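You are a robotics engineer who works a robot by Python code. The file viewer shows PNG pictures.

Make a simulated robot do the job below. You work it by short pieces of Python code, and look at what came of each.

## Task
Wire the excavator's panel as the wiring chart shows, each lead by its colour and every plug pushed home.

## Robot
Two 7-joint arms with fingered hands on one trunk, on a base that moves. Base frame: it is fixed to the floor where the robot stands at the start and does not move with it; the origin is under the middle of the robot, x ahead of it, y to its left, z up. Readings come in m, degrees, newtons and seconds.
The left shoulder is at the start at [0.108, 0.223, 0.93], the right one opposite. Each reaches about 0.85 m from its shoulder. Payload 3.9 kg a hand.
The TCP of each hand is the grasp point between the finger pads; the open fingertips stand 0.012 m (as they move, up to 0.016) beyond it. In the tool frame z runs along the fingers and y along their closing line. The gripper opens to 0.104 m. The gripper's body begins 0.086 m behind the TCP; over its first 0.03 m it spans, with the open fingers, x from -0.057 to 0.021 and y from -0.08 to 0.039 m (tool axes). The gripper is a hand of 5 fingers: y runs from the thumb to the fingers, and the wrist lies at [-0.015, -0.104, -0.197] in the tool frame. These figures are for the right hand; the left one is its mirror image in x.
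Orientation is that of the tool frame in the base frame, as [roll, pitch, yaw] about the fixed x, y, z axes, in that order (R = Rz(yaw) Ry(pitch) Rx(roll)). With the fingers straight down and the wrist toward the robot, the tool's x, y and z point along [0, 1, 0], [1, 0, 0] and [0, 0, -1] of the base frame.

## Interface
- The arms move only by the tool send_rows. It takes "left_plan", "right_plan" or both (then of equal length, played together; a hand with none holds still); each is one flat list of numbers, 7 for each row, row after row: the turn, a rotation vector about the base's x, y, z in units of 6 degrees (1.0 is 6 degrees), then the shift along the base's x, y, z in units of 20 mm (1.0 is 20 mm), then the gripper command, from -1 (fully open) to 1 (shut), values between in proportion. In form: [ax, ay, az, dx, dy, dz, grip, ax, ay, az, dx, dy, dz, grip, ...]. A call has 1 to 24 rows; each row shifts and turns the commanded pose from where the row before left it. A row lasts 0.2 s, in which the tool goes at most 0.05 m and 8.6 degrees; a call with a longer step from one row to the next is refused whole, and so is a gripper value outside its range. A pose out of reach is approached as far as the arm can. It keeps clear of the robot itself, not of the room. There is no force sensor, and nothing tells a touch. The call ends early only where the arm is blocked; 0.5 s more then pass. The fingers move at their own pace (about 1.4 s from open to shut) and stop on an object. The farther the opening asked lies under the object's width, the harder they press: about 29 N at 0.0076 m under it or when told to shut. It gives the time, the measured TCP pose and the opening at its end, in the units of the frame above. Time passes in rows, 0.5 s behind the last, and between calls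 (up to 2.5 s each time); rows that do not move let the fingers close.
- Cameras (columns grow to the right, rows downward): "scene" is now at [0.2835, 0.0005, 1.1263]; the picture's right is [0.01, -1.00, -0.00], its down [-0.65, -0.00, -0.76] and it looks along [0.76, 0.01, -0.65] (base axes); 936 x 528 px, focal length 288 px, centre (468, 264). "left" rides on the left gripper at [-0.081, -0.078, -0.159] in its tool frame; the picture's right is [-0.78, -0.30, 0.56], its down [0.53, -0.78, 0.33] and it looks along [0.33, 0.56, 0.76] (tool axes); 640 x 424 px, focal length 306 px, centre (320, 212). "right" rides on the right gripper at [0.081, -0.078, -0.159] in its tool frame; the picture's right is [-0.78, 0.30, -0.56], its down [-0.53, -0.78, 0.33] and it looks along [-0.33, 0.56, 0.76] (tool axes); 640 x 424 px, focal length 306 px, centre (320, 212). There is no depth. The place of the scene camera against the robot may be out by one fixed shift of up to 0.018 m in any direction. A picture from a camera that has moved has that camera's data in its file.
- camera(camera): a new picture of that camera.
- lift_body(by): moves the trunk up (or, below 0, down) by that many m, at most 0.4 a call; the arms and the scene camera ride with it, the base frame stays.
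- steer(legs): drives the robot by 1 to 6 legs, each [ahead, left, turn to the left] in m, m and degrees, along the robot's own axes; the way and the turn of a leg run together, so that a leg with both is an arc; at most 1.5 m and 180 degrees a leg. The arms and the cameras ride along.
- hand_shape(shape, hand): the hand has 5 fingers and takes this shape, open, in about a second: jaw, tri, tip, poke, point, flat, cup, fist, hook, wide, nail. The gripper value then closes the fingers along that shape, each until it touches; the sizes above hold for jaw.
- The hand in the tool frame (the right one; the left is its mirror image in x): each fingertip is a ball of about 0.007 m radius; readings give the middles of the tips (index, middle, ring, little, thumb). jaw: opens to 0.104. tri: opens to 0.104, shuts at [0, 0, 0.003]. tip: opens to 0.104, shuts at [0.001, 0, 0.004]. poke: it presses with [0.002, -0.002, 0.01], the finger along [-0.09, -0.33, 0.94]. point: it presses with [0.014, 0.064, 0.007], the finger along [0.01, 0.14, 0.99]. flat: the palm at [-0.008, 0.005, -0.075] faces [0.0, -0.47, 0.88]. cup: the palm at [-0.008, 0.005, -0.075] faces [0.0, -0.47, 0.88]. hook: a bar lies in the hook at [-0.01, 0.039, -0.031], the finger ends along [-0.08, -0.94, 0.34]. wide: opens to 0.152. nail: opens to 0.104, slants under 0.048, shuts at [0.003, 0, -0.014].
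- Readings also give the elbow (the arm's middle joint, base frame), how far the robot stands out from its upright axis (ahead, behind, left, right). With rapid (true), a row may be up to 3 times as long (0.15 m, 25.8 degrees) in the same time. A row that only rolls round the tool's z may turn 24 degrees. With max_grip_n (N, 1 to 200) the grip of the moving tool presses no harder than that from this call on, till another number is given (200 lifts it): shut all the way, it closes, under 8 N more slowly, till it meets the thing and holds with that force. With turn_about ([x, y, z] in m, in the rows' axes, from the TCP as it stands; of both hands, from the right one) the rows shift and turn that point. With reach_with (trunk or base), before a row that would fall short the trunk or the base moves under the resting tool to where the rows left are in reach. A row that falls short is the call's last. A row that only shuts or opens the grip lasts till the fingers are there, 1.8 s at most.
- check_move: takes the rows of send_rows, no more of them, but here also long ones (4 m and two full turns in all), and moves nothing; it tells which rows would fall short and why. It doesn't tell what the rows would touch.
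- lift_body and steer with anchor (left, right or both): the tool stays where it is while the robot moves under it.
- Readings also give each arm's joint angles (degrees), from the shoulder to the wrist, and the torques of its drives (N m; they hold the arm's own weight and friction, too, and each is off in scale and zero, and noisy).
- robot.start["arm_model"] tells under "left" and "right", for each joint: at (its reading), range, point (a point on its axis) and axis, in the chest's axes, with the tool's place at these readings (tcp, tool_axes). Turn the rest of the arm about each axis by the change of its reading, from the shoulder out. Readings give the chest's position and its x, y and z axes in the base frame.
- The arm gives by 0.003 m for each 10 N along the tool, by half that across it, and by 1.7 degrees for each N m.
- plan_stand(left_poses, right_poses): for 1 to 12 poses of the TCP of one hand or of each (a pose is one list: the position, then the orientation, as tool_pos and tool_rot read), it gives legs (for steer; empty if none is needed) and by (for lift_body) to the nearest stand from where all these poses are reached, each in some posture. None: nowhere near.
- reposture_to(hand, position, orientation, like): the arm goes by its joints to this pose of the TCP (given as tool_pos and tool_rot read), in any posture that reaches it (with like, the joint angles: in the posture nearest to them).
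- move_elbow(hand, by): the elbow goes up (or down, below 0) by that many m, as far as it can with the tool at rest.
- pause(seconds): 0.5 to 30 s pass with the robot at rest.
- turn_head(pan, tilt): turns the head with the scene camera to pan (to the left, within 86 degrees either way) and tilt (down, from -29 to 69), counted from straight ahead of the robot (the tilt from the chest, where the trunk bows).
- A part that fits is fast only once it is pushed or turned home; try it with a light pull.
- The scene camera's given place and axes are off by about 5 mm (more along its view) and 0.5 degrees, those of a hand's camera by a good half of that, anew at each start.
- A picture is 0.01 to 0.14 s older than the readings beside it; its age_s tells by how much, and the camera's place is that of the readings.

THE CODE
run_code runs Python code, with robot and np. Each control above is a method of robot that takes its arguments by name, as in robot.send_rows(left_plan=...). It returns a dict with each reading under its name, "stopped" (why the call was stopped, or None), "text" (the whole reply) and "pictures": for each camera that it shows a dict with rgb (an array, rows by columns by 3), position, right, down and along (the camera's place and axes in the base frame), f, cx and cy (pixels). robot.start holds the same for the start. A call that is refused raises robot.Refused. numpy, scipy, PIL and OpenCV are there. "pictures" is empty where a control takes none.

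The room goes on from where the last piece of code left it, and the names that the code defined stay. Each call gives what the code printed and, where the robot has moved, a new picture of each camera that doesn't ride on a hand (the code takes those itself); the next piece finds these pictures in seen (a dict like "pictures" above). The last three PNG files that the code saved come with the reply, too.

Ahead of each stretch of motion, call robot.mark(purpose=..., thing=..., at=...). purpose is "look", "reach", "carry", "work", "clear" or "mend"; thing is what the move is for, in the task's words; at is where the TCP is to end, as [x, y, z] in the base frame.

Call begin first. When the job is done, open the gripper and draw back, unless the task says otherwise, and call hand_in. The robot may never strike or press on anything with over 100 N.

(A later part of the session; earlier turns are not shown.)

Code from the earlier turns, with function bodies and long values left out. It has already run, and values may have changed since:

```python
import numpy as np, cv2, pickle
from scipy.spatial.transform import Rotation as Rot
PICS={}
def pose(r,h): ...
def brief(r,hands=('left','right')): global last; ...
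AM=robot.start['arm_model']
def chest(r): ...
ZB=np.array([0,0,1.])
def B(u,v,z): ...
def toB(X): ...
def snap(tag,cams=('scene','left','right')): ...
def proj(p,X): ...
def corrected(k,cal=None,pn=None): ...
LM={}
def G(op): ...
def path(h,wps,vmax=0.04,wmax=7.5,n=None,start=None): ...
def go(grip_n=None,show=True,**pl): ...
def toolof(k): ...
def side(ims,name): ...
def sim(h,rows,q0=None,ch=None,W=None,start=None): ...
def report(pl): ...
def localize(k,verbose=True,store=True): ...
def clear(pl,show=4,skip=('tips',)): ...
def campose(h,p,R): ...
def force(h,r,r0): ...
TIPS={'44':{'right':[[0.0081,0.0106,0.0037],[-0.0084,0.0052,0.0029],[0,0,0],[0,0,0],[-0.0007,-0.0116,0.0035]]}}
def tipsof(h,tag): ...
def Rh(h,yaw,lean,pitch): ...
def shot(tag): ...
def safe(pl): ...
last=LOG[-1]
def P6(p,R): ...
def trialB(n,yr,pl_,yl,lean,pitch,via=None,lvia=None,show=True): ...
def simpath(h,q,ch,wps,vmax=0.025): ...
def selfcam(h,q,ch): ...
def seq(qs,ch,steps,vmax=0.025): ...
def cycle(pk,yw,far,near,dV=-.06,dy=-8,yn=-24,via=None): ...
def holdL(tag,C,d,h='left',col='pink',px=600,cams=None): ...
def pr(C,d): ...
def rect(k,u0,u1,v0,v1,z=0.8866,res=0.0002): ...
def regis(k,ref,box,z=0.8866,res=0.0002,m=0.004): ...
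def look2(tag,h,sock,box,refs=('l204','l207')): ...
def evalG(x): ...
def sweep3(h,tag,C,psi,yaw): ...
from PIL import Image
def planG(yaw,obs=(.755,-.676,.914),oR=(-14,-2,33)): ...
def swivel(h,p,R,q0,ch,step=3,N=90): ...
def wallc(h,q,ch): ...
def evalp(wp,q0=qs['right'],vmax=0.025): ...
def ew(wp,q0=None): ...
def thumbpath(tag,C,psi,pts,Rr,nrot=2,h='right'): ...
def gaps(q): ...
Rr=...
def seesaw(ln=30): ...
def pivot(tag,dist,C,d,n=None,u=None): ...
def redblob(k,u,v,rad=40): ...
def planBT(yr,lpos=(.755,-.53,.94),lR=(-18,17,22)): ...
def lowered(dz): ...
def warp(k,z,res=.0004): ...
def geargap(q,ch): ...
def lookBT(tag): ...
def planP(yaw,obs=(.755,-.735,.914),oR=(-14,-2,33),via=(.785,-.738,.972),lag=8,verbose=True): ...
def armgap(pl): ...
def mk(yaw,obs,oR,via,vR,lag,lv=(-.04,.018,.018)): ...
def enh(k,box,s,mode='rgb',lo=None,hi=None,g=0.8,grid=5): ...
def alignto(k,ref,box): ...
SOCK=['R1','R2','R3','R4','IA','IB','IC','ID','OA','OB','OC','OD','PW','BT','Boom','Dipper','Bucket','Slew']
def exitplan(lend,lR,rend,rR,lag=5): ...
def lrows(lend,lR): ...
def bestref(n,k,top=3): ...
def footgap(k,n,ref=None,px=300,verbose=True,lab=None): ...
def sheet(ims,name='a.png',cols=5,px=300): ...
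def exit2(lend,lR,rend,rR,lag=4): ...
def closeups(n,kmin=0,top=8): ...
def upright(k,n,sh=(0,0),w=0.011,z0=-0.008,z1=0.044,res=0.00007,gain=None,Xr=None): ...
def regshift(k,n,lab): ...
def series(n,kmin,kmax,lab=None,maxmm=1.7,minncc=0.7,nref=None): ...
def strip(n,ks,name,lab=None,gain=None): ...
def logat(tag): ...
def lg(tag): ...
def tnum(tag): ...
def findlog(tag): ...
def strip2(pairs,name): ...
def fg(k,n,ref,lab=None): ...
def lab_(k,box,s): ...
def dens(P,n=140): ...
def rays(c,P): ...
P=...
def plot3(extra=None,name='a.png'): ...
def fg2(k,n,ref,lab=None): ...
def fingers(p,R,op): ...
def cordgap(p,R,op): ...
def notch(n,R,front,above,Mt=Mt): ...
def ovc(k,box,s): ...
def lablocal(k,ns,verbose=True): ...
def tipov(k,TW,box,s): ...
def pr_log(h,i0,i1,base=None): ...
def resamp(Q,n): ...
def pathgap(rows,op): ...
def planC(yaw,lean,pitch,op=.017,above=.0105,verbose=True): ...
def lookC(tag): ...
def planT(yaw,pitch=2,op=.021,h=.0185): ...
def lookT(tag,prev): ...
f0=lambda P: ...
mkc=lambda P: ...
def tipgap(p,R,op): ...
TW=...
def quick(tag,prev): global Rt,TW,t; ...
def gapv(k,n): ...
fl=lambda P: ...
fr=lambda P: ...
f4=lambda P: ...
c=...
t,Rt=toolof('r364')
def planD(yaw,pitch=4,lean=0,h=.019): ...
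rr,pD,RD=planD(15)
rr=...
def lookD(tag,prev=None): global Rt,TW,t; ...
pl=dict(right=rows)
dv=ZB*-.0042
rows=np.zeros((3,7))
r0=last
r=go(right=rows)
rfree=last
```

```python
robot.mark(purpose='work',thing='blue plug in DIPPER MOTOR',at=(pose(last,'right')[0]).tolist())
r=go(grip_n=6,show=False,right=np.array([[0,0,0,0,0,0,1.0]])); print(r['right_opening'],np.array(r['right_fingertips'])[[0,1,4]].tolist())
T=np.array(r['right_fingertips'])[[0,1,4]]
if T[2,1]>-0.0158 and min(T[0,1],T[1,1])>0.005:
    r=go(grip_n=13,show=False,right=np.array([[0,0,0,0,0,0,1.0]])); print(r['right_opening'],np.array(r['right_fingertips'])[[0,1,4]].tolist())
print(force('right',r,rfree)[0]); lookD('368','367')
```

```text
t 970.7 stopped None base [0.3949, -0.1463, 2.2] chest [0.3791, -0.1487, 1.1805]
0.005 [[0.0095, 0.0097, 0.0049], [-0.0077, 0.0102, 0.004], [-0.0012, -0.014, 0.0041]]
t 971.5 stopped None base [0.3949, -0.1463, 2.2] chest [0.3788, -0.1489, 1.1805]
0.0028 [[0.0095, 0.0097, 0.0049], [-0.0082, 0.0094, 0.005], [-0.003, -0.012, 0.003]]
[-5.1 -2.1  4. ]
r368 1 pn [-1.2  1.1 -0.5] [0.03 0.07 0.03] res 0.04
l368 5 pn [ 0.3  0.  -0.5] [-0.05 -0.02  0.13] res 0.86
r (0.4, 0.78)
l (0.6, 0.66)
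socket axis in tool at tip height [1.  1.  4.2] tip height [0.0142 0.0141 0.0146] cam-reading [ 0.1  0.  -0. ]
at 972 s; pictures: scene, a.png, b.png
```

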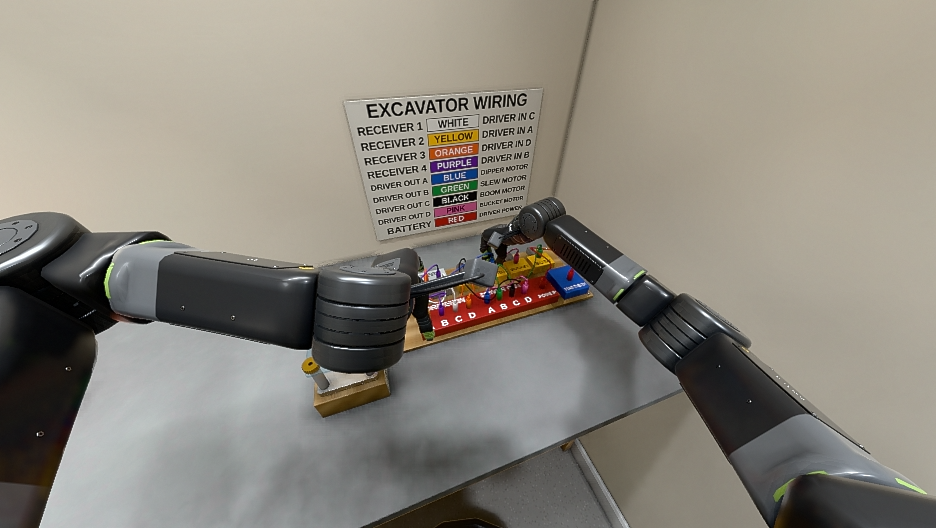

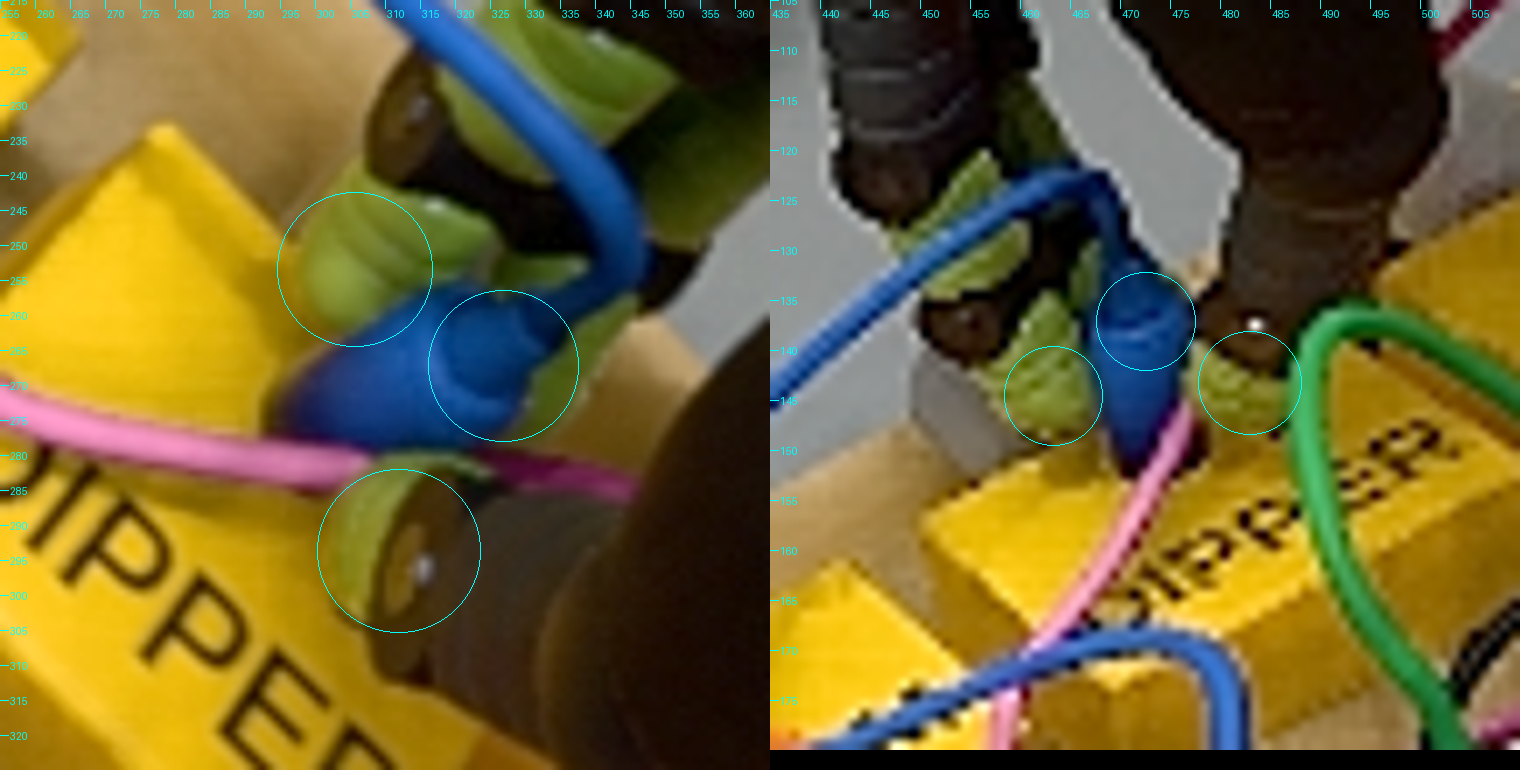

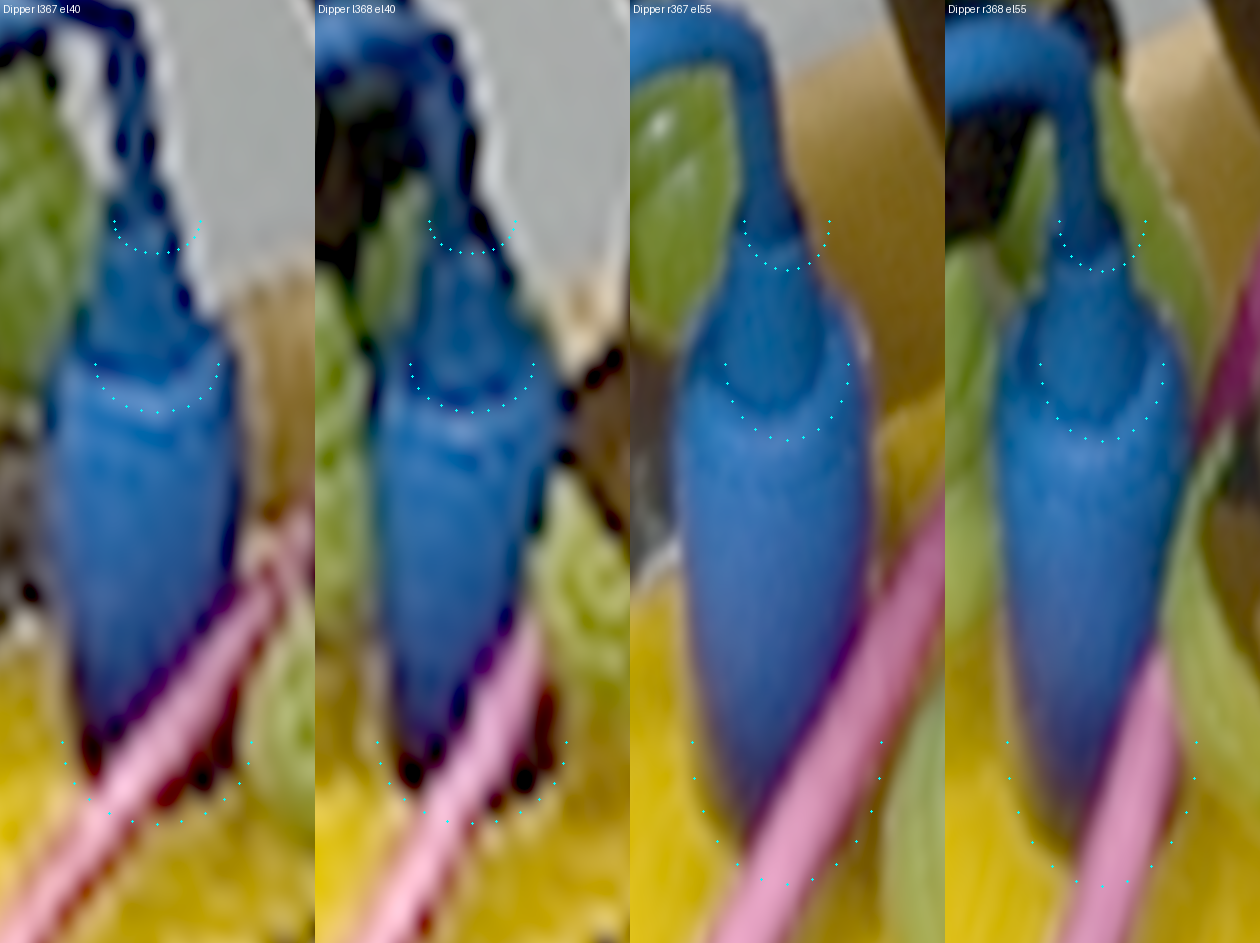

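```python
r=robot.pause(seconds=0.5); brief(r,()); T=np.array(r['right_fingertips'])[[0,1,4]]; F=force('right',r,rfree)[0]; print(T.tolist(),r['right_opening'],F)
robot.mark(purpose='work',thing='blue plug in DIPPER MOTOR',at=(pose(last,'right')[0]-ZB*.002).tolist())
if T[2,0]>-0.0045 and T[2,1]<-0.010:
    rows=np.zeros((3,7)); rows[:,5]=np.array([-3.5,-3.5,-2])*.001/.02; rows[:,6]=1
    r0=last; r=go(show=False,right=rows); dzm=(pose(r,'right')[0]-pose(r0,'right')[0])[2]
    print('pressed',force('right',r,rfree)[0],dzm,np.array(r['right_fingertips'])[[0,1,4]].tolist())
    up=float(np.clip(.009+dzm,.002,.009))
    rows=np.zeros((4,7)); rows[:,5]=np.array([.6,.4,0,0])*up/.02; rows[:,6]=[1,G(.026),G(.026),G(.026)]
else:
    rows=np.zeros((2,7)); rows[:,6]=G(.026)
r=go(right=rows); print(force('right',r,rfree)[0],np.array(r['right_fingertips'])[[0,1,4]].tolist()); lookD('369','367')
```

```text
t 975.0 stopped None base [0.3949, -0.1463, 2.2] chest [0.3792, -0.1489, 1.1804]
[[0.0095, 0.0097, 0.0049], [-0.0092, 0.0077, 0.0038], [-0.0058, -0.0092, 0.0016]] 0.0027 [-1.8 -2.4  2.5]
t 976.5 stopped None base [0.3949, -0.1463, 2.2] chest [0.3792, -0.1466, 1.1814]
  right [1.0639, -0.246, 0.9036] [176.0, -0.2, 122.7] open 0.0268 q [65.8, 23.3, -54.8, 64.4, 57.4, -58.2, 0.5] elbow [0.7091, -0.4673, 1.0571]
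[ 1.5  0.6 -0.9] [[0.0091, 0.0201, 0.0043], [-0.0086, 0.0204, 0.0042], [0.0009, -0.0206, 0.0031]]
r369 2 pn [-0.3  0.7 -1.2] [ 0.02  0.04 -0.  ] res 0.04
l369 5 pn [ 0.5 -0.  -0.4] [ 0.01 -0.02  0.08] res 0.09
r (-0.4, 0.83)
l (-0.1, 0.61)
socket axis in tool at tip height [-0.4 -0.1  3.4] tip height [0.0134 0.0135 0.0117] cam-reading [-0.2 -0.3 -0.6]
at 977 s; pictures: scene, a.png, b.png
```

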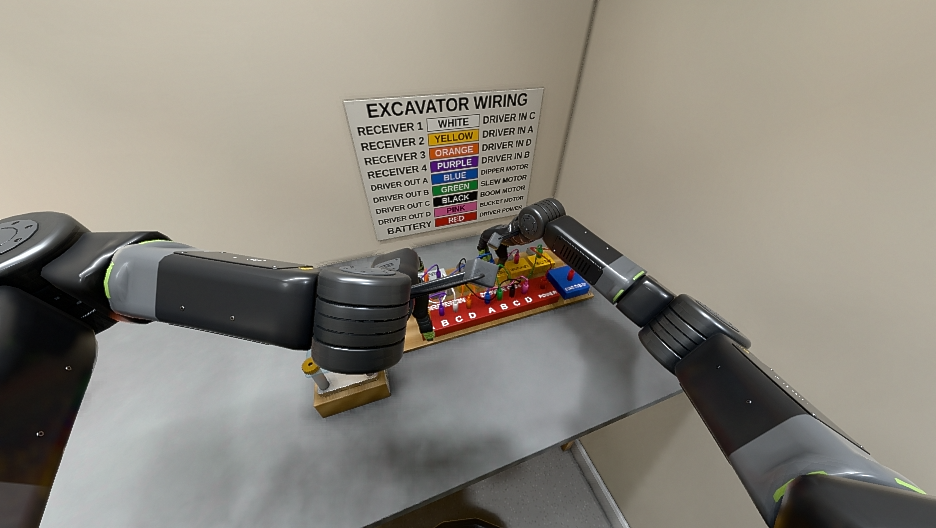

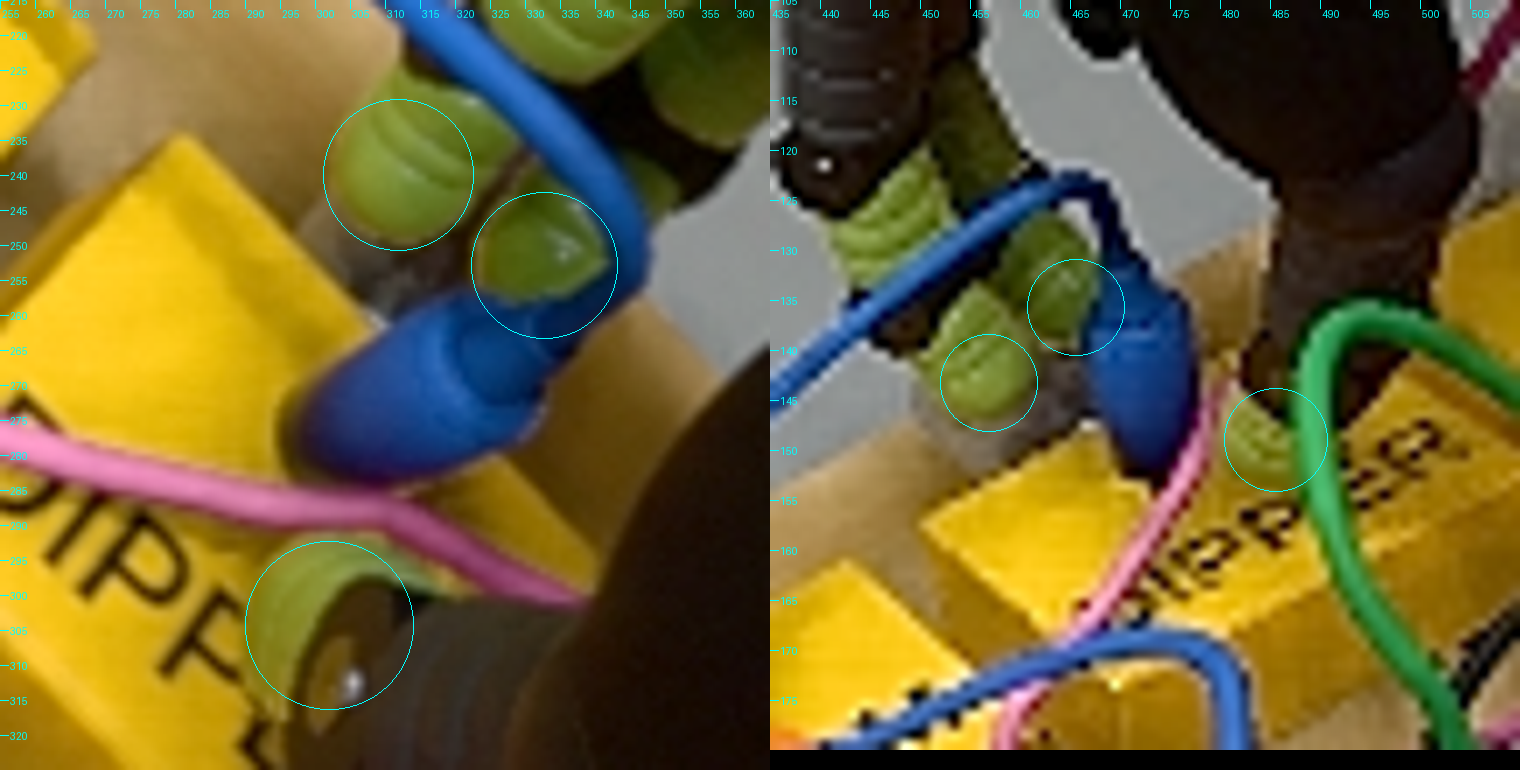

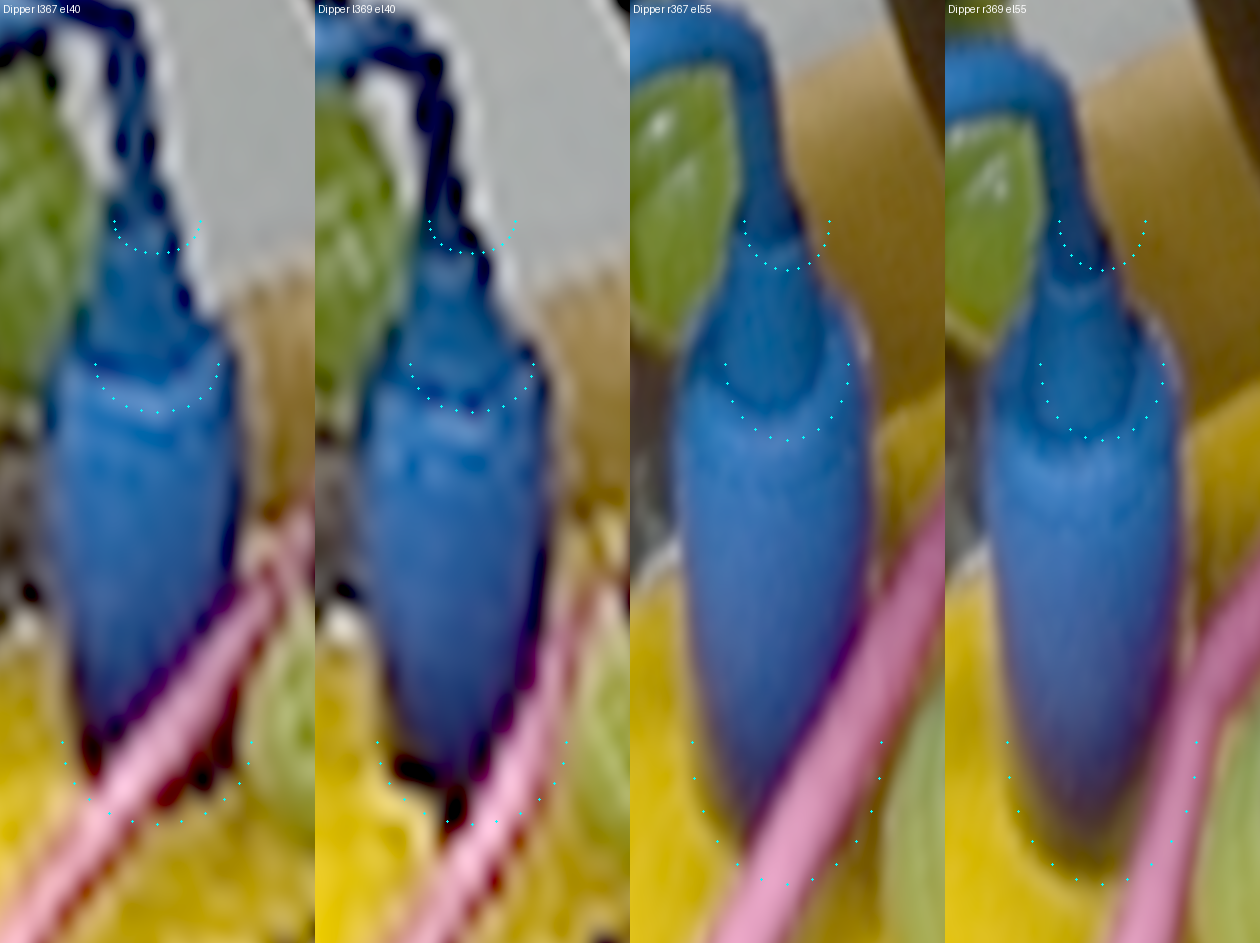

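```python
ch=chest(last); p0,R0=pose(last,'right')
pe=B(.70,-.605,.955); Re=Rh('right',5,-6,30)
rr=path('right',[(p0+B(-.0005,-.0005,.004),R0,G(.033),0.003),(p0+B(-.001,-.001,.030),R0,G(.033),0.013),(p0+B(-.002,-.002,.066),R0,G(.033),0.02),(B(.905,-.560,1.003),Rh('right',14,0,7),G(.033),0.03),(B(.80,-.58,1.005),Rh('right',10,-3,18),G(.045),0.04),(pe,Re,-1,0.03)])
pl=dict(right=rr); report(pl); clear(pl,8); print('arms',armgap(pl).min(),'wall',min(gaps(x[0])[0][0] for x in sim('right',rr))); ok=safe(pl)
P=p0+np.cumsum(rr[:,3:6],0)*.02; Rr=R0
for row,x in zip(rr,P):
    Rr=Rot.from_rotvec(row[:3]*6,degrees=True).as_matrix()@Rr; print(toB(x).round(3),round((1-row[6])*52),cordgap(x,Rr,(1-row[6])*.052))
c=campose('right',pe,Re); print(toB(c['position']).round(3),[(n,proj(c,LM[n]).round().astype(int).tolist()) for n in SOCK])
```

```text
right 15 q [ 20.  73. -36. 136.  10. -44.  59.] elbow end [ 0.26 -0.79  1.08] minV -0.789 minZ 1.055 wrist [ 0.51 -0.61  1.07] err 0.0 margin 8.0
[(-0.018, 'r:pDipper', 0, 'tips'), (-0.012, 'r:wallR', 14, 'elbow'), (0.021, 'r:pBucket', 0, 'little'), (0.038, 'r:pBoom', 0, 'fing'), (0.056, 'r:pOC', 0, 'thenar'), (0.06, 'r:pOD', 9, 'tips'), (0.061, 'r:pOB', 0, 'thenar'), (0.062, 'r:panel', 0, 'thenar')]
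Traceback (most recent call last):
  File "code729", line 4, in <module>
    pl=dict(right=rr); report(pl); clear(pl,8); print('arms',armgap(pl).min(),'wall',min(gaps(x[0])[0][0] for x in sim('right',rr))); ok=safe(pl)
                                                             ~~~~~~^^^^
  File "code611", line 13, in armgap
    for (A,ra),(Bb,rb) in zip(S['left'],S['right']): g.append((np.linalg.norm(A[:,None]-Bb[None],axis=2)-ra[:,None]-rb[None]).min())
                              ~^^^^^^^^
KeyError: 'left'
at 977 s; pictures: none, as the robot has not moved
```

```python
def planX(pe,ang):
    Re=Rh('right',*ang); mid=(B(.905,-.560,1.003)+pe)/2; mid[2]=max(1.005,pe[2]); am=tuple((np.array(ang)+[14,0,7])/2)
    rr=path('right',[(p0+B(-.0005,-.0005,.004),R0,G(.033),0.003),(p0+B(-.001,-.001,.030),R0,G(.033),0.013),(p0+B(-.002,-.002,.066),R0,G(.033),0.02),(B(.905,-.560,1.003),Rh('right',14,0,7),G(.033),0.03),(mid,Rh('right',*am),G(.05),0.04),(pe,Re,-1,0.03)])
    o=sim('right',rr); z=np.zeros_like(rr); z[:,6]=-1; lo,hi=np.array(AM['right']['range']).T
    c=campose('right',pe,Re); v=c['position']-LM['Dipper']
    return rr,dict(minV=min(x[1][1] for x in o).round(3),wall=round(min(gaps(x[0])[0][0] for x in o),3),arms=round(float(armgap(dict(left=z,right=rr)).min()),3),marg=min(np.minimum(x[0]-lo,hi-x[0]).min() for x in o).round(),q5=o[-1][0][5].round(),el=np.degrees(np.arcsin(v[2]/np.linalg.norm(v))).round(),px=proj(c,LM['Dipper']).round().tolist(),cord=min(cordgap(pe,Re,.104).values()))
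for pos in [(.72,-.56,.97),(.72,-.58,1.0),(.70,-.55,.95),(.74,-.56,1.02),(.74,-.60,.98)]:
    for ang in [(15,0,25),(25,0,20),(20,8,28)]:
        rr,inf=planX(B(*pos),ang); print(pos,ang,inf)
```

```text
(0.72, -0.56, 0.97) (15, 0, 25) {'minV': np.float64(-0.786), 'wall': np.float64(0.004), 'arms': 0.109, 'marg': np.float64(13.0), 'q5': np.float64(-42.0), 'el': np.float64(27.0), 'px': [315.0, 208.0], 'cord': 75}
(0.72, -0.56, 0.97) (25, 0, 20) {'minV': np.float64(-0.789), 'wall': np.float64(0.002), 'arms': 0.119, 'marg': np.float64(19.0), 'q5': np.float64(-43.0), 'el': np.float64(29.0), 'px': [344.0, 217.0], 'cord': 71}
(0.72, -0.56, 0.97) (20, 8, 28) {'minV': np.float64(-0.79), 'wall': np.float64(0.002), 'arms': 0.128, 'marg': np.float64(20.0), 'q5': np.float64(-28.0), 'el': np.float64(27.0), 'px': [338.0, 231.0], 'cord': 77}
(0.72, -0.58, 1.0) (15, 0, 25) {'minV': np.float64(-0.794), 'wall': np.float64(-0.001), 'arms': 0.12, 'marg': np.float64(14.0), 'q5': np.float64(-42.0), 'el': np.float64(31.0), 'px': [291.0, 212.0], 'cord': 99}
(0.72, -0.58, 1.0) (25, 0, 20) {'minV': np.float64(-0.794), 'wall': np.float64(-0.001), 'arms': 0.13, 'marg': np.float64(21.0), 'q5': np.float64(-45.0), 'el': np.float64(33.0), 'px': [320.0, 218.0], 'cord': 96}
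(0.72, -0.58, 1.0) (20, 8, 28) {'minV': np.float64(-0.795), 'wall': np.float64(-0.002), 'arms': 0.135, 'marg': np.float64(22.0), 'q5': np.float64(-30.0), 'el': np.float64(31.0), 'px': [315.0, 236.0], 'cord': 102}
(0.7, -0.55, 0.95) (15, 0, 25) {'minV': np.float64(-0.786), 'wall': np.float64(0.005), 'arms': 0.102, 'marg': np.float64(10.0), 'q5': np.float64(-40.0), 'el': np.float64(24.0), 'px': [333.0, 198.0], 'cord': 81}
(0.7, -0.55, 0.95) (25, 0, 20) {'minV': np.float64(-0.79), 'wall': np.float64(0.001), 'arms': 0.111, 'marg': np.float64(16.0), 'q5': np.float64(-39.0), 'el': np.float64(25.0), 'px': [363.0, 209.0], 'cord': 77}
(0.7, -0.55, 0.95) (20, 8, 28) {'minV': np.float64(-0.79), 'wall': np.float64(0.001), 'arms': 0.121, 'marg': np.float64(17.0), 'q5': np.float64(-24.0), 'el': np.float64(24.0), 'px': [355.0, 220.0], 'cord': 81}
(0.74, -0.56, 1.02) (15, 0, 25) {'minV': np.float64(-0.786), 'wall': np.float64(0.005), 'arms': 0.103, 'marg': np.float64(15.0), 'q5': np.float64(-50.0), 'el': np.float64(35.0), 'px': [289.0, 237.0], 'cord': 96}
(0.74, -0.56, 1.02) (25, 0, 20) {'minV': np.float64(-0.786), 'wall': np.float64(0.005), 'arms': 0.117, 'marg': np.float64(22.0), 'q5': np.float64(-52.0), 'el': np.float64(36.0), 'px': [315.0, 242.0], 'cord': 91}
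(0.74, -0.56, 1.02) (20, 8, 28) {'minV': np.float64(-0.788), 'wall': np.float64(0.003), 'arms': 0.126, 'marg': np.float64(22.0), 'q5': np.float64(-38.0), 'el': np.float64(34.0), 'px': [313.0, 261.0], 'cord': 99}
(0.74, -0.6, 0.98) (15, 0, 25) {'minV': np.float64(-0.791), 'wall': np.float64(0.001), 'arms': 0.134, 'marg': np.float64(21.0), 'q5': np.float64(-38.0), 'el': np.float64(30.0), 'px': [284.0, 199.0], 'cord': 75}
(0.74, -0.6, 0.98) (25, 0, 20) {'minV': np.float64(-0.79), 'wall': np.float64(0.001), 'arms': 0.135, 'marg': np.float64(27.0), 'q5': np.float64(-43.0), 'el': np.float64(32.0), 'px': [314.0, 204.0], 'cord': 69}
(0.74, -0.6, 0.98) (20, 8, 28) {'minV': np.float64(-0.79), 'wall': np.float64(0.001), 'arms': 0.135, 'marg': np.float64(28.0), 'q5': np.float64(-30.0), 'el': np.float64(30.0), 'px': [306.0, 222.0], 'cord': 76}
at 977 s; pictures: none, as the robot has not moved
```

```python
for pos in [(.82,-.55,1.06),(.80,-.54,1.04),(.84,-.56,1.08),(.79,-.52,1.02),(.82,-.58,1.05)]:
    for ang in [(10,-6,12),(15,-8,25),(25,-8,30),(5,-12,25)]:
        rr,inf=planX(B(*pos),ang); print(pos,ang,{k:(float(v) if not isinstance(v,list) else v) for k,v in inf.items()})
```

```text
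(0.82, -0.55, 1.06) (10, -6, 12) {'minV': -0.741, 'wall': 0.047, 'arms': 0.076, 'marg': 34.0, 'q5': -78.0, 'el': 50.0, 'px': [253.0, 245.0], 'cord': 103.0}
(0.82, -0.55, 1.06) (15, -8, 25) {'minV': -0.755, 'wall': 0.033, 'arms': 0.078, 'marg': 27.0, 'q5': -63.0, 'el': 44.0, 'px': [233.0, 282.0], 'cord': 109.0}
(0.82, -0.55, 1.06) (25, -8, 30) {'minV': -0.763, 'wall': 0.025, 'arms': 0.106, 'marg': 29.0, 'q5': -50.0, 'el': 42.0, 'px': [238.0, 309.0], 'cord': 105.0}
(0.82, -0.55, 1.06) (5, -12, 25) {'minV': -0.743, 'wall': 0.046, 'arms': 0.058, 'marg': 24.0, 'q5': -76.0, 'el': 44.0, 'px': [209.0, 264.0], 'cord': 107.0}
(0.8, -0.54, 1.04) (10, -6, 12) {'minV': -0.746, 'wall': 0.043, 'arms': 0.061, 'marg': 29.0, 'q5': -78.0, 'el': 46.0, 'px': [275.0, 234.0], 'cord': 82.0}
(0.8, -0.54, 1.04) (15, -8, 25) {'minV': -0.758, 'wall': 0.03, 'arms': 0.072, 'marg': 22.0, 'q5': -63.0, 'el': 40.0, 'px': [256.0, 269.0], 'cord': 96.0}
(0.8, -0.54, 1.04) (25, -8, 30) {'minV': -0.767, 'wall': 0.022, 'arms': 0.101, 'marg': 24.0, 'q5': -48.0, 'el': 38.0, 'px': [261.0, 298.0], 'cord': 102.0}
(0.8, -0.54, 1.04) (5, -12, 25) {'minV': -0.744, 'wall': 0.044, 'arms': 0.053, 'marg': 19.0, 'q5': -77.0, 'el': 39.0, 'px': [231.0, 250.0], 'cord': 94.0}
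(0.84, -0.56, 1.08) (10, -6, 12) {'minV': -0.736, 'wall': 0.052, 'arms': 0.096, 'marg': 37.0, 'q5': -78.0, 'el': 54.0, 'px': [231.0, 256.0], 'cord': 125.0}
(0.84, -0.56, 1.08) (15, -8, 25) {'minV': -0.751, 'wall': 0.037, 'arms': 0.09, 'marg': 32.0, 'q5': -63.0, 'el': 48.0, 'px': [209.0, 295.0], 'cord': 116.0}
(0.84, -0.56, 1.08) (25, -8, 30) {'minV': -0.759, 'wall': 0.029, 'arms': 0.115, 'marg': 34.0, 'q5': -51.0, 'el': 46.0, 'px': [212.0, 321.0], 'cord': 113.0}
(0.84, -0.56, 1.08) (5, -12, 25) {'minV': -0.74, 'wall': 0.048, 'arms': 0.071, 'marg': 29.0, 'q5': -75.0, 'el': 48.0, 'px': [185.0, 280.0], 'cord': 113.0}
(0.79, -0.52, 1.02) (10, -6, 12) {'minV': -0.741, 'wall': 0.048, 'arms': 0.048, 'marg': 25.0, 'q5': -79.0, 'el': 42.0, 'px': [298.0, 233.0], 'cord': 65.0}
(0.79, -0.52, 1.02) (15, -8, 25) {'minV': -0.752, 'wall': 0.036, 'arms': 0.066, 'marg': 19.0, 'q5': -64.0, 'el': 36.0, 'px': [280.0, 268.0], 'cord': 79.0}
(0.79, -0.52, 1.02) (25, -8, 30) {'minV': -0.762, 'wall': 0.026, 'arms': 0.095, 'marg': 21.0, 'q5': -48.0, 'el': 34.0, 'px': [286.0, 297.0], 'cord': 85.0}
(0.79, -0.52, 1.02) (5, -12, 25) {'minV': -0.737, 'wall': 0.051, 'arms': 0.053, 'marg': 17.0, 'q5': -79.0, 'el': 35.0, 'px': [257.0, 247.0], 'cord': 77.0}
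(0.82, -0.58, 1.05) (10, -6, 12) {'minV': -0.752, 'wall': 0.037, 'arms': 0.102, 'marg': 36.0, 'q5': -75.0, 'el': 50.0, 'px': [239.0, 225.0], 'cord': 94.0}
(0.82, -0.58, 1.05) (15, -8, 25) {'minV': -0.765, 'wall': 0.024, 'arms': 0.108, 'marg': 29.0, 'q5': -58.0, 'el': 44.0, 'px': [220.0, 261.0], 'cord': 105.0}
(0.82, -0.58, 1.05) (25, -8, 30) {'minV': -0.771, 'wall': 0.018, 'arms': 0.13, 'marg': 32.0, 'q5': -45.0, 'el': 41.0, 'px': [226.0, 285.0], 'cord': 100.0}
(0.82, -0.58, 1.05) (5, -12, 25) {'minV': -0.754, 'wall': 0.034, 'arms': 0.085, 'marg': 25.0, 'q5': -71.0, 'el': 44.0, 'px': [193.0, 245.0], 'cord': 105.0}
at 977 s; pictures: none, as the robot has not moved
```

```python
pe=B(.82,-.56,1.06); Re=Rh('right',10,-6,12)
rr=path('right',[(p0+B(-.0005,-.0005,.004),R0,G(.033),0.003),(p0+B(-.001,-.001,.030),R0,G(.033),0.013),(p0+B(-.002,-.002,.066),R0,G(.033),0.02),(B(.915,-.558,1.015),Rh('right',14,-1,6),G(.042),0.028),(pe,Re,-1,0.025)])
pl=dict(right=rr); report(pl); clear(pl,6); z=np.zeros_like(rr); z[:,6]=-1; print('arms',armgap(dict(left=z,right=rr)).min().round(3),'wall',min(gaps(x[0])[0][0] for x in sim('right',rr)))
if safe(pl):
    robot.mark(purpose='clear',thing='blue plug in DIPPER MOTOR',at=pe.tolist())
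    r0=last; r=go(**pl); shot('370')
    Image.fromarray(PICS['r370']['rgb']).resize((1600,1060),Image.BICUBIC).save('a.png')
    Image.fromarray(PICS['l370']['rgb']).crop((280,40,640,320)).resize((1620,1260),Image.BICUBIC).save('b.png')
```

```text
right 13 q [ 69.  43. -49. 109.  51. -77.  27.] elbow end [ 0.47 -0.75  1.09] minV -0.745 minZ 1.055 wrist [ 0.68 -0.58  1.23] err 0.0 margin 35.0
[(-0.018, 'r:pDipper', 0, 'tips'), (0.021, 'r:pBucket', 0, 'little'), (0.032, 'r:wallR', 12, 'elbow'), (0.038, 'r:pBoom', 0, 'fing'), (0.056, 'r:pOC', 0, 'thenar'), (0.06, 'r:pOD', 0, 'thenar')]
arms 0.084 wall 0.043
safe
t 982.4 stopped None base [0.3949, -0.1463, 2.2] chest [0.3783, -0.1485, 1.1825]
  right [0.9508, -0.2899, 1.0603] [167.7, 6.0, 115.9] open 0.0962 q [68.4, 43.2, -49.2, 109.6, 50.9, -77.5, 27.3] elbow [0.6642, -0.5704, 1.0943]
at 983 s; pictures: scene, a.png, b.png
```

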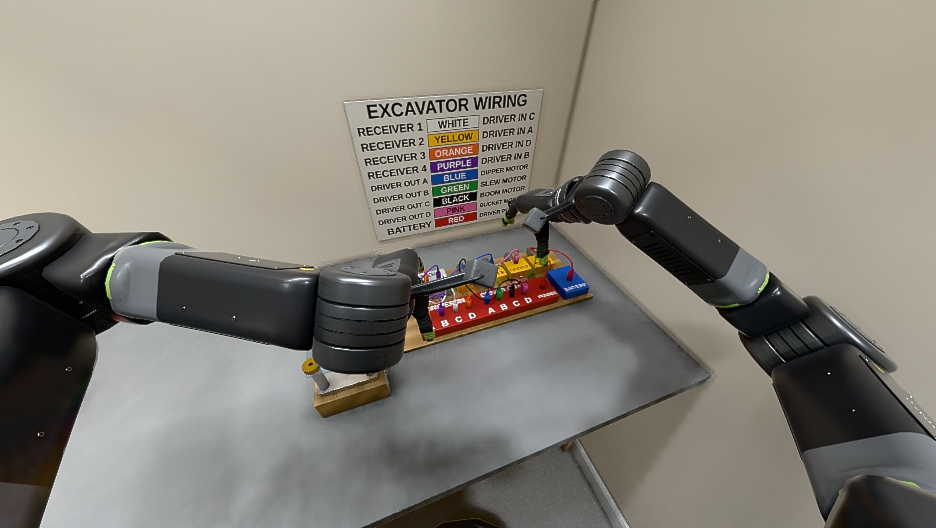

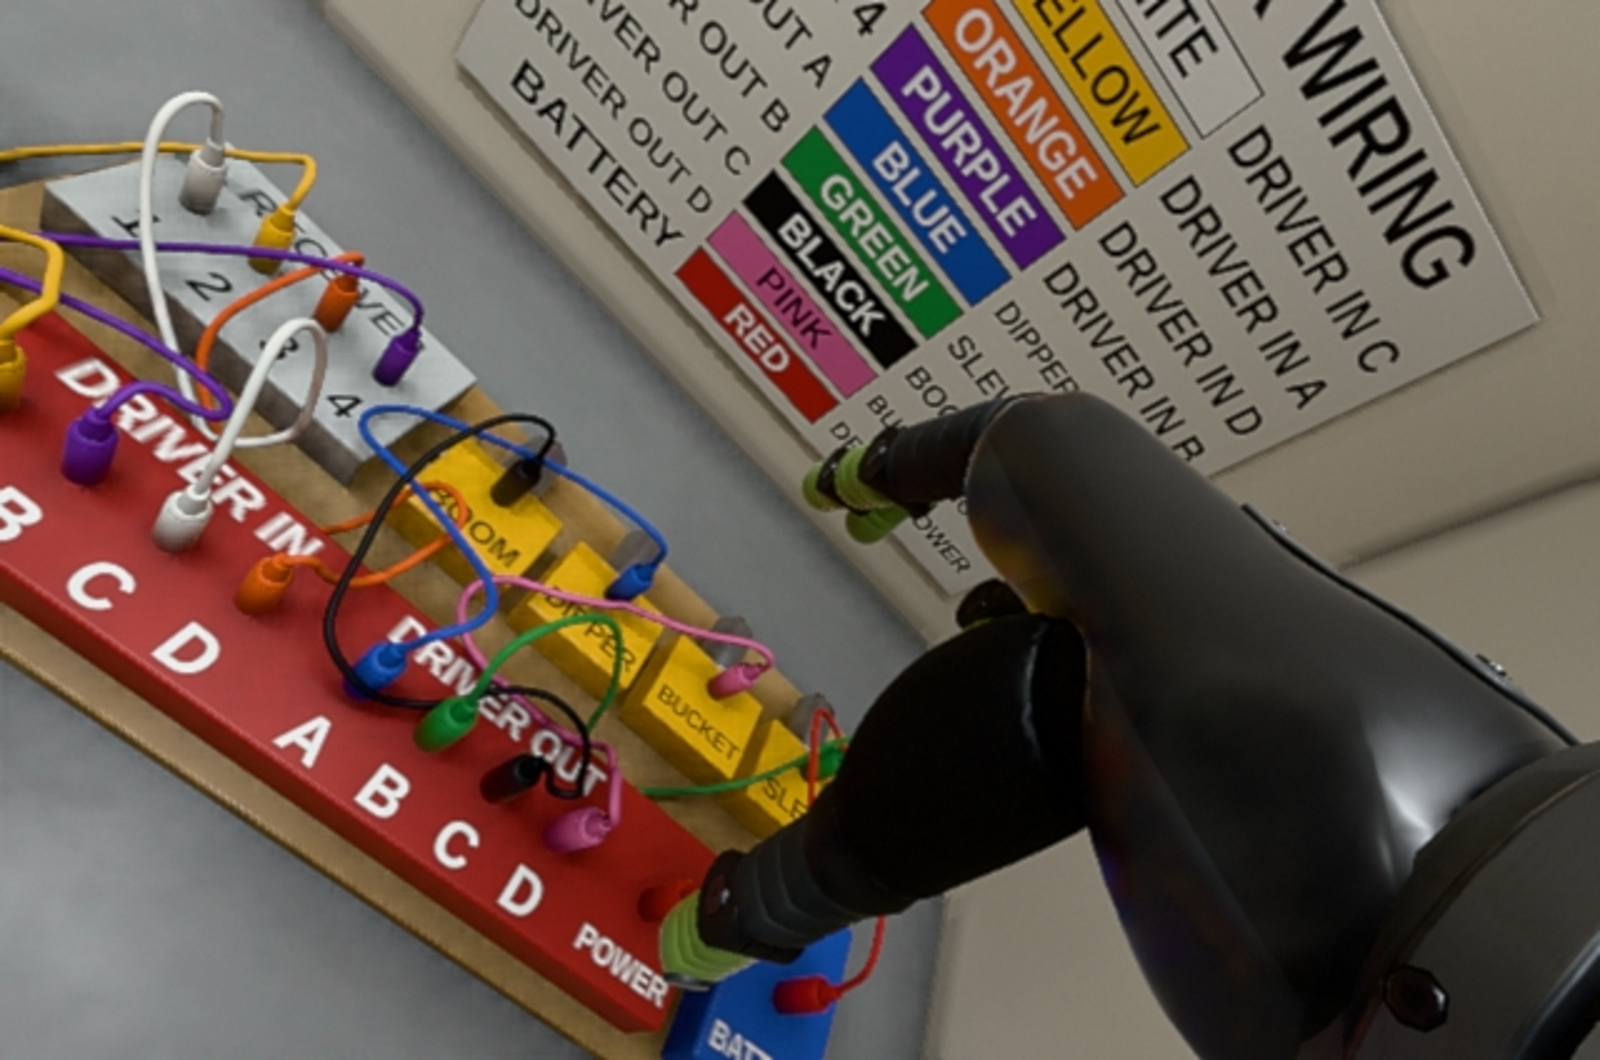

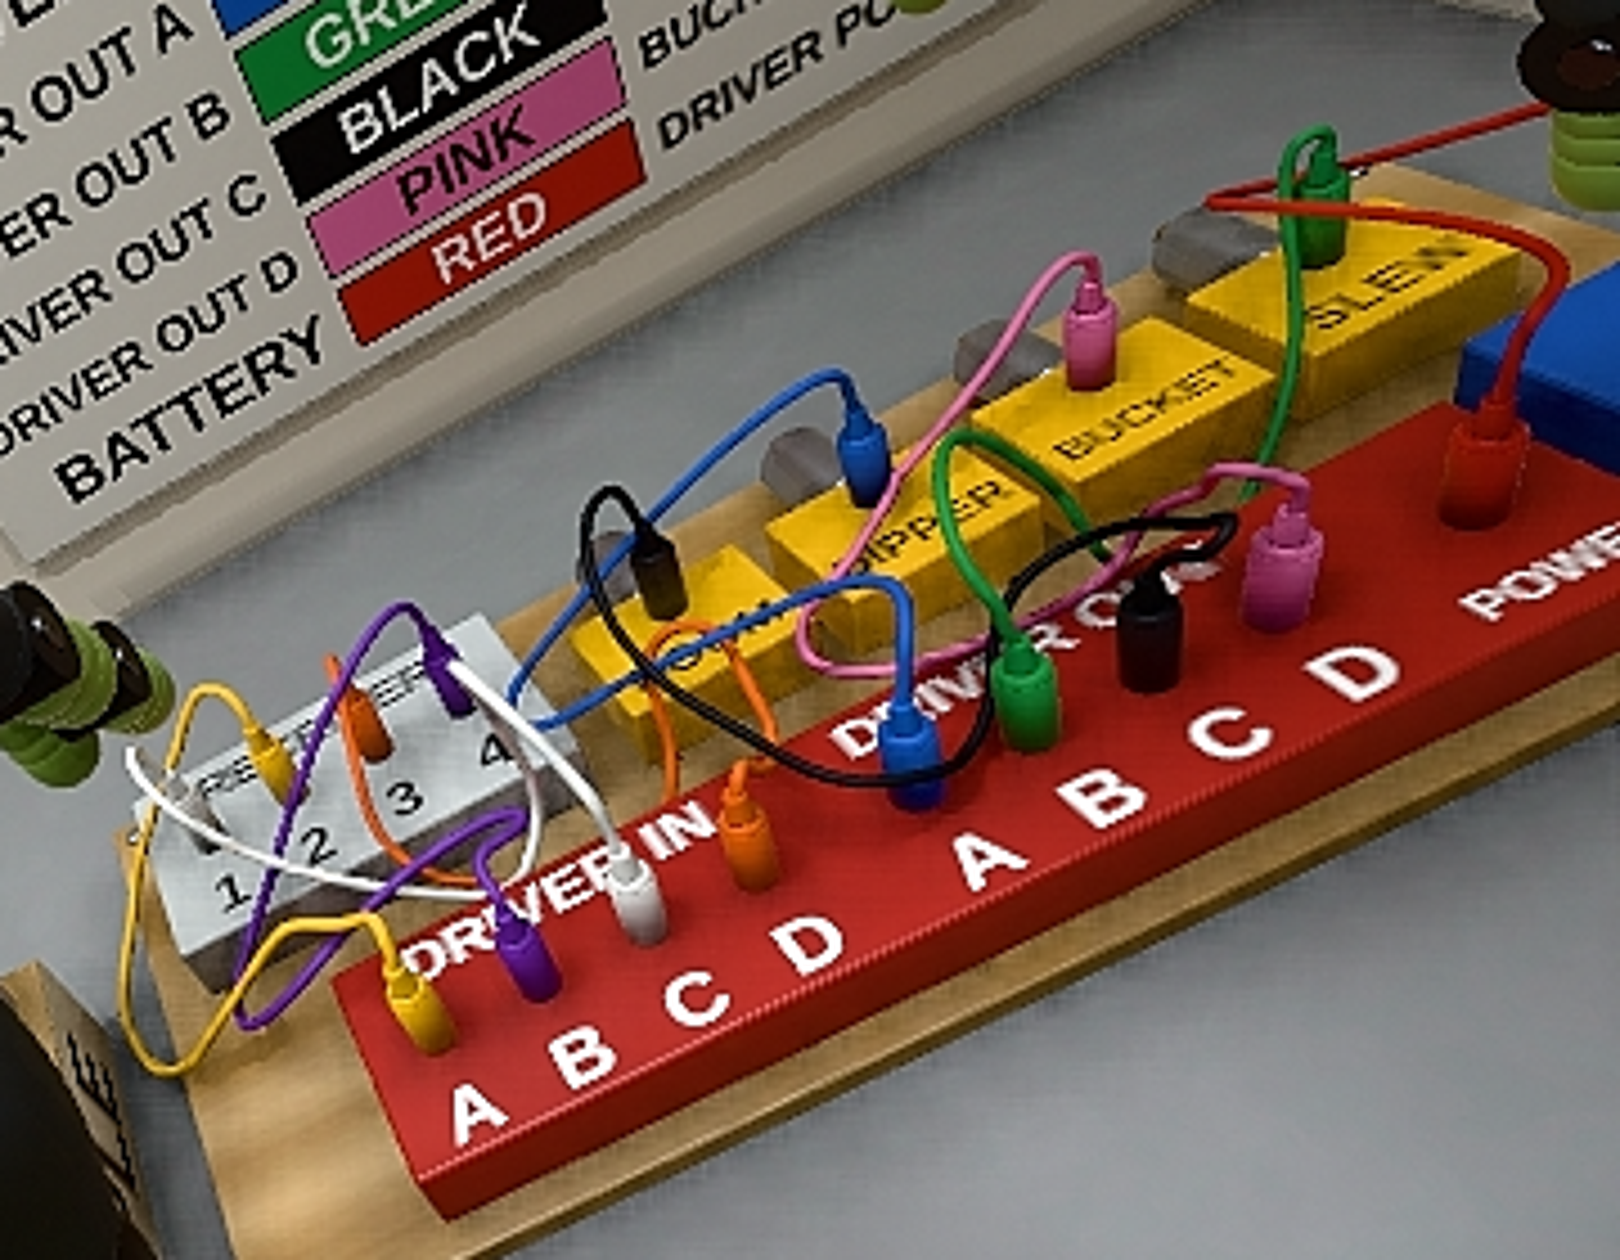

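```python
lablocal('l370',['IA','IC','ID','OA','OB','OC','OD','Boom','Bucket','PW','R4','R3'],False); lablocal('r370',['IC','ID','OA','OB','OC','OD','Boom','Bucket','R4','R3'],False)
res={}
for n in SOCK:
    row=[]
    for k in('l370','r370'):
        uv=proj(corrected(k),LM[n])
        try: row.append(gapv(k,n) if 12<uv[0]<628 and 12<uv[1]<412 else None)
        except Exception as e: row.append('x')
    print(n,row)
def sheet2(k,ns,name):
    ims=[upright(k,n,gain=215,z0=-.013,z1=.042,w=.010,res=.00011) for n in ns]; W=ims[0].width; H=ims[0].height; o=Image.new('RGB',(W*9,H*2))
    for i,im in enumerate(ims): o.paste(im,((i%9)*W,(i//9)*H))
    o.save(name)
ns=['R1','R2','R3','R4','IA','IB','IC','ID','OA','OB','OC','OD','PW','Boom','Dipper','Bucket','Slew','BT']
sheet2('l370',ns,'a.png'); sheet2('r370',ns,'b.png')
```

```text
l370 9 pn [ 0.3  0.4 -0.5] [-0.06 -0.05  0.1 ] res 0.25
r370 7 pn [-1.3 -0.  -0.6] [-0.07  0.01 -0.1 ] res 0.24
R1 [(0.7, 0.69), (0.6, 0.33)]
R2 [(1.2, 0.45), (1.4, 0.62)]
R3 [(0.9, 0.66), (3.8, 0.44)]
R4 [(0.6, 0.61), (1.1, 0.71)]
IA [(-0.5, 0.98), None]
IB [(1.0, 0.98), (1.0, 0.99)]
IC [(0.3, 0.98), (0.7, 0.99)]
ID [(0.2, 0.98), (0.5, 0.99)]
OA [(1.0, 0.99), (0.6, 0.99)]
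OB [(0.3, 0.99), (0.8, 0.99)]
OC [(0.5, 0.99), (0.1, 0.99)]
OD [(-0.1, 0.99), (-0.3, 0.98)]
PW [(-0.0, 0.98), (-0.2, 0.91)]
BT [None, (0.6, 0.95)]
Boom [(0.1, 0.64), (0.6, 0.73)]
Dipper [(0.5, 0.59), (-3.0, 0.52)]
Bucket [(0.1, 0.91), (0.5, 0.93)]
Slew [(0.4, 0.84), (0.3, 0.2)]
at 983 s; pictures: a.png, b.png
```

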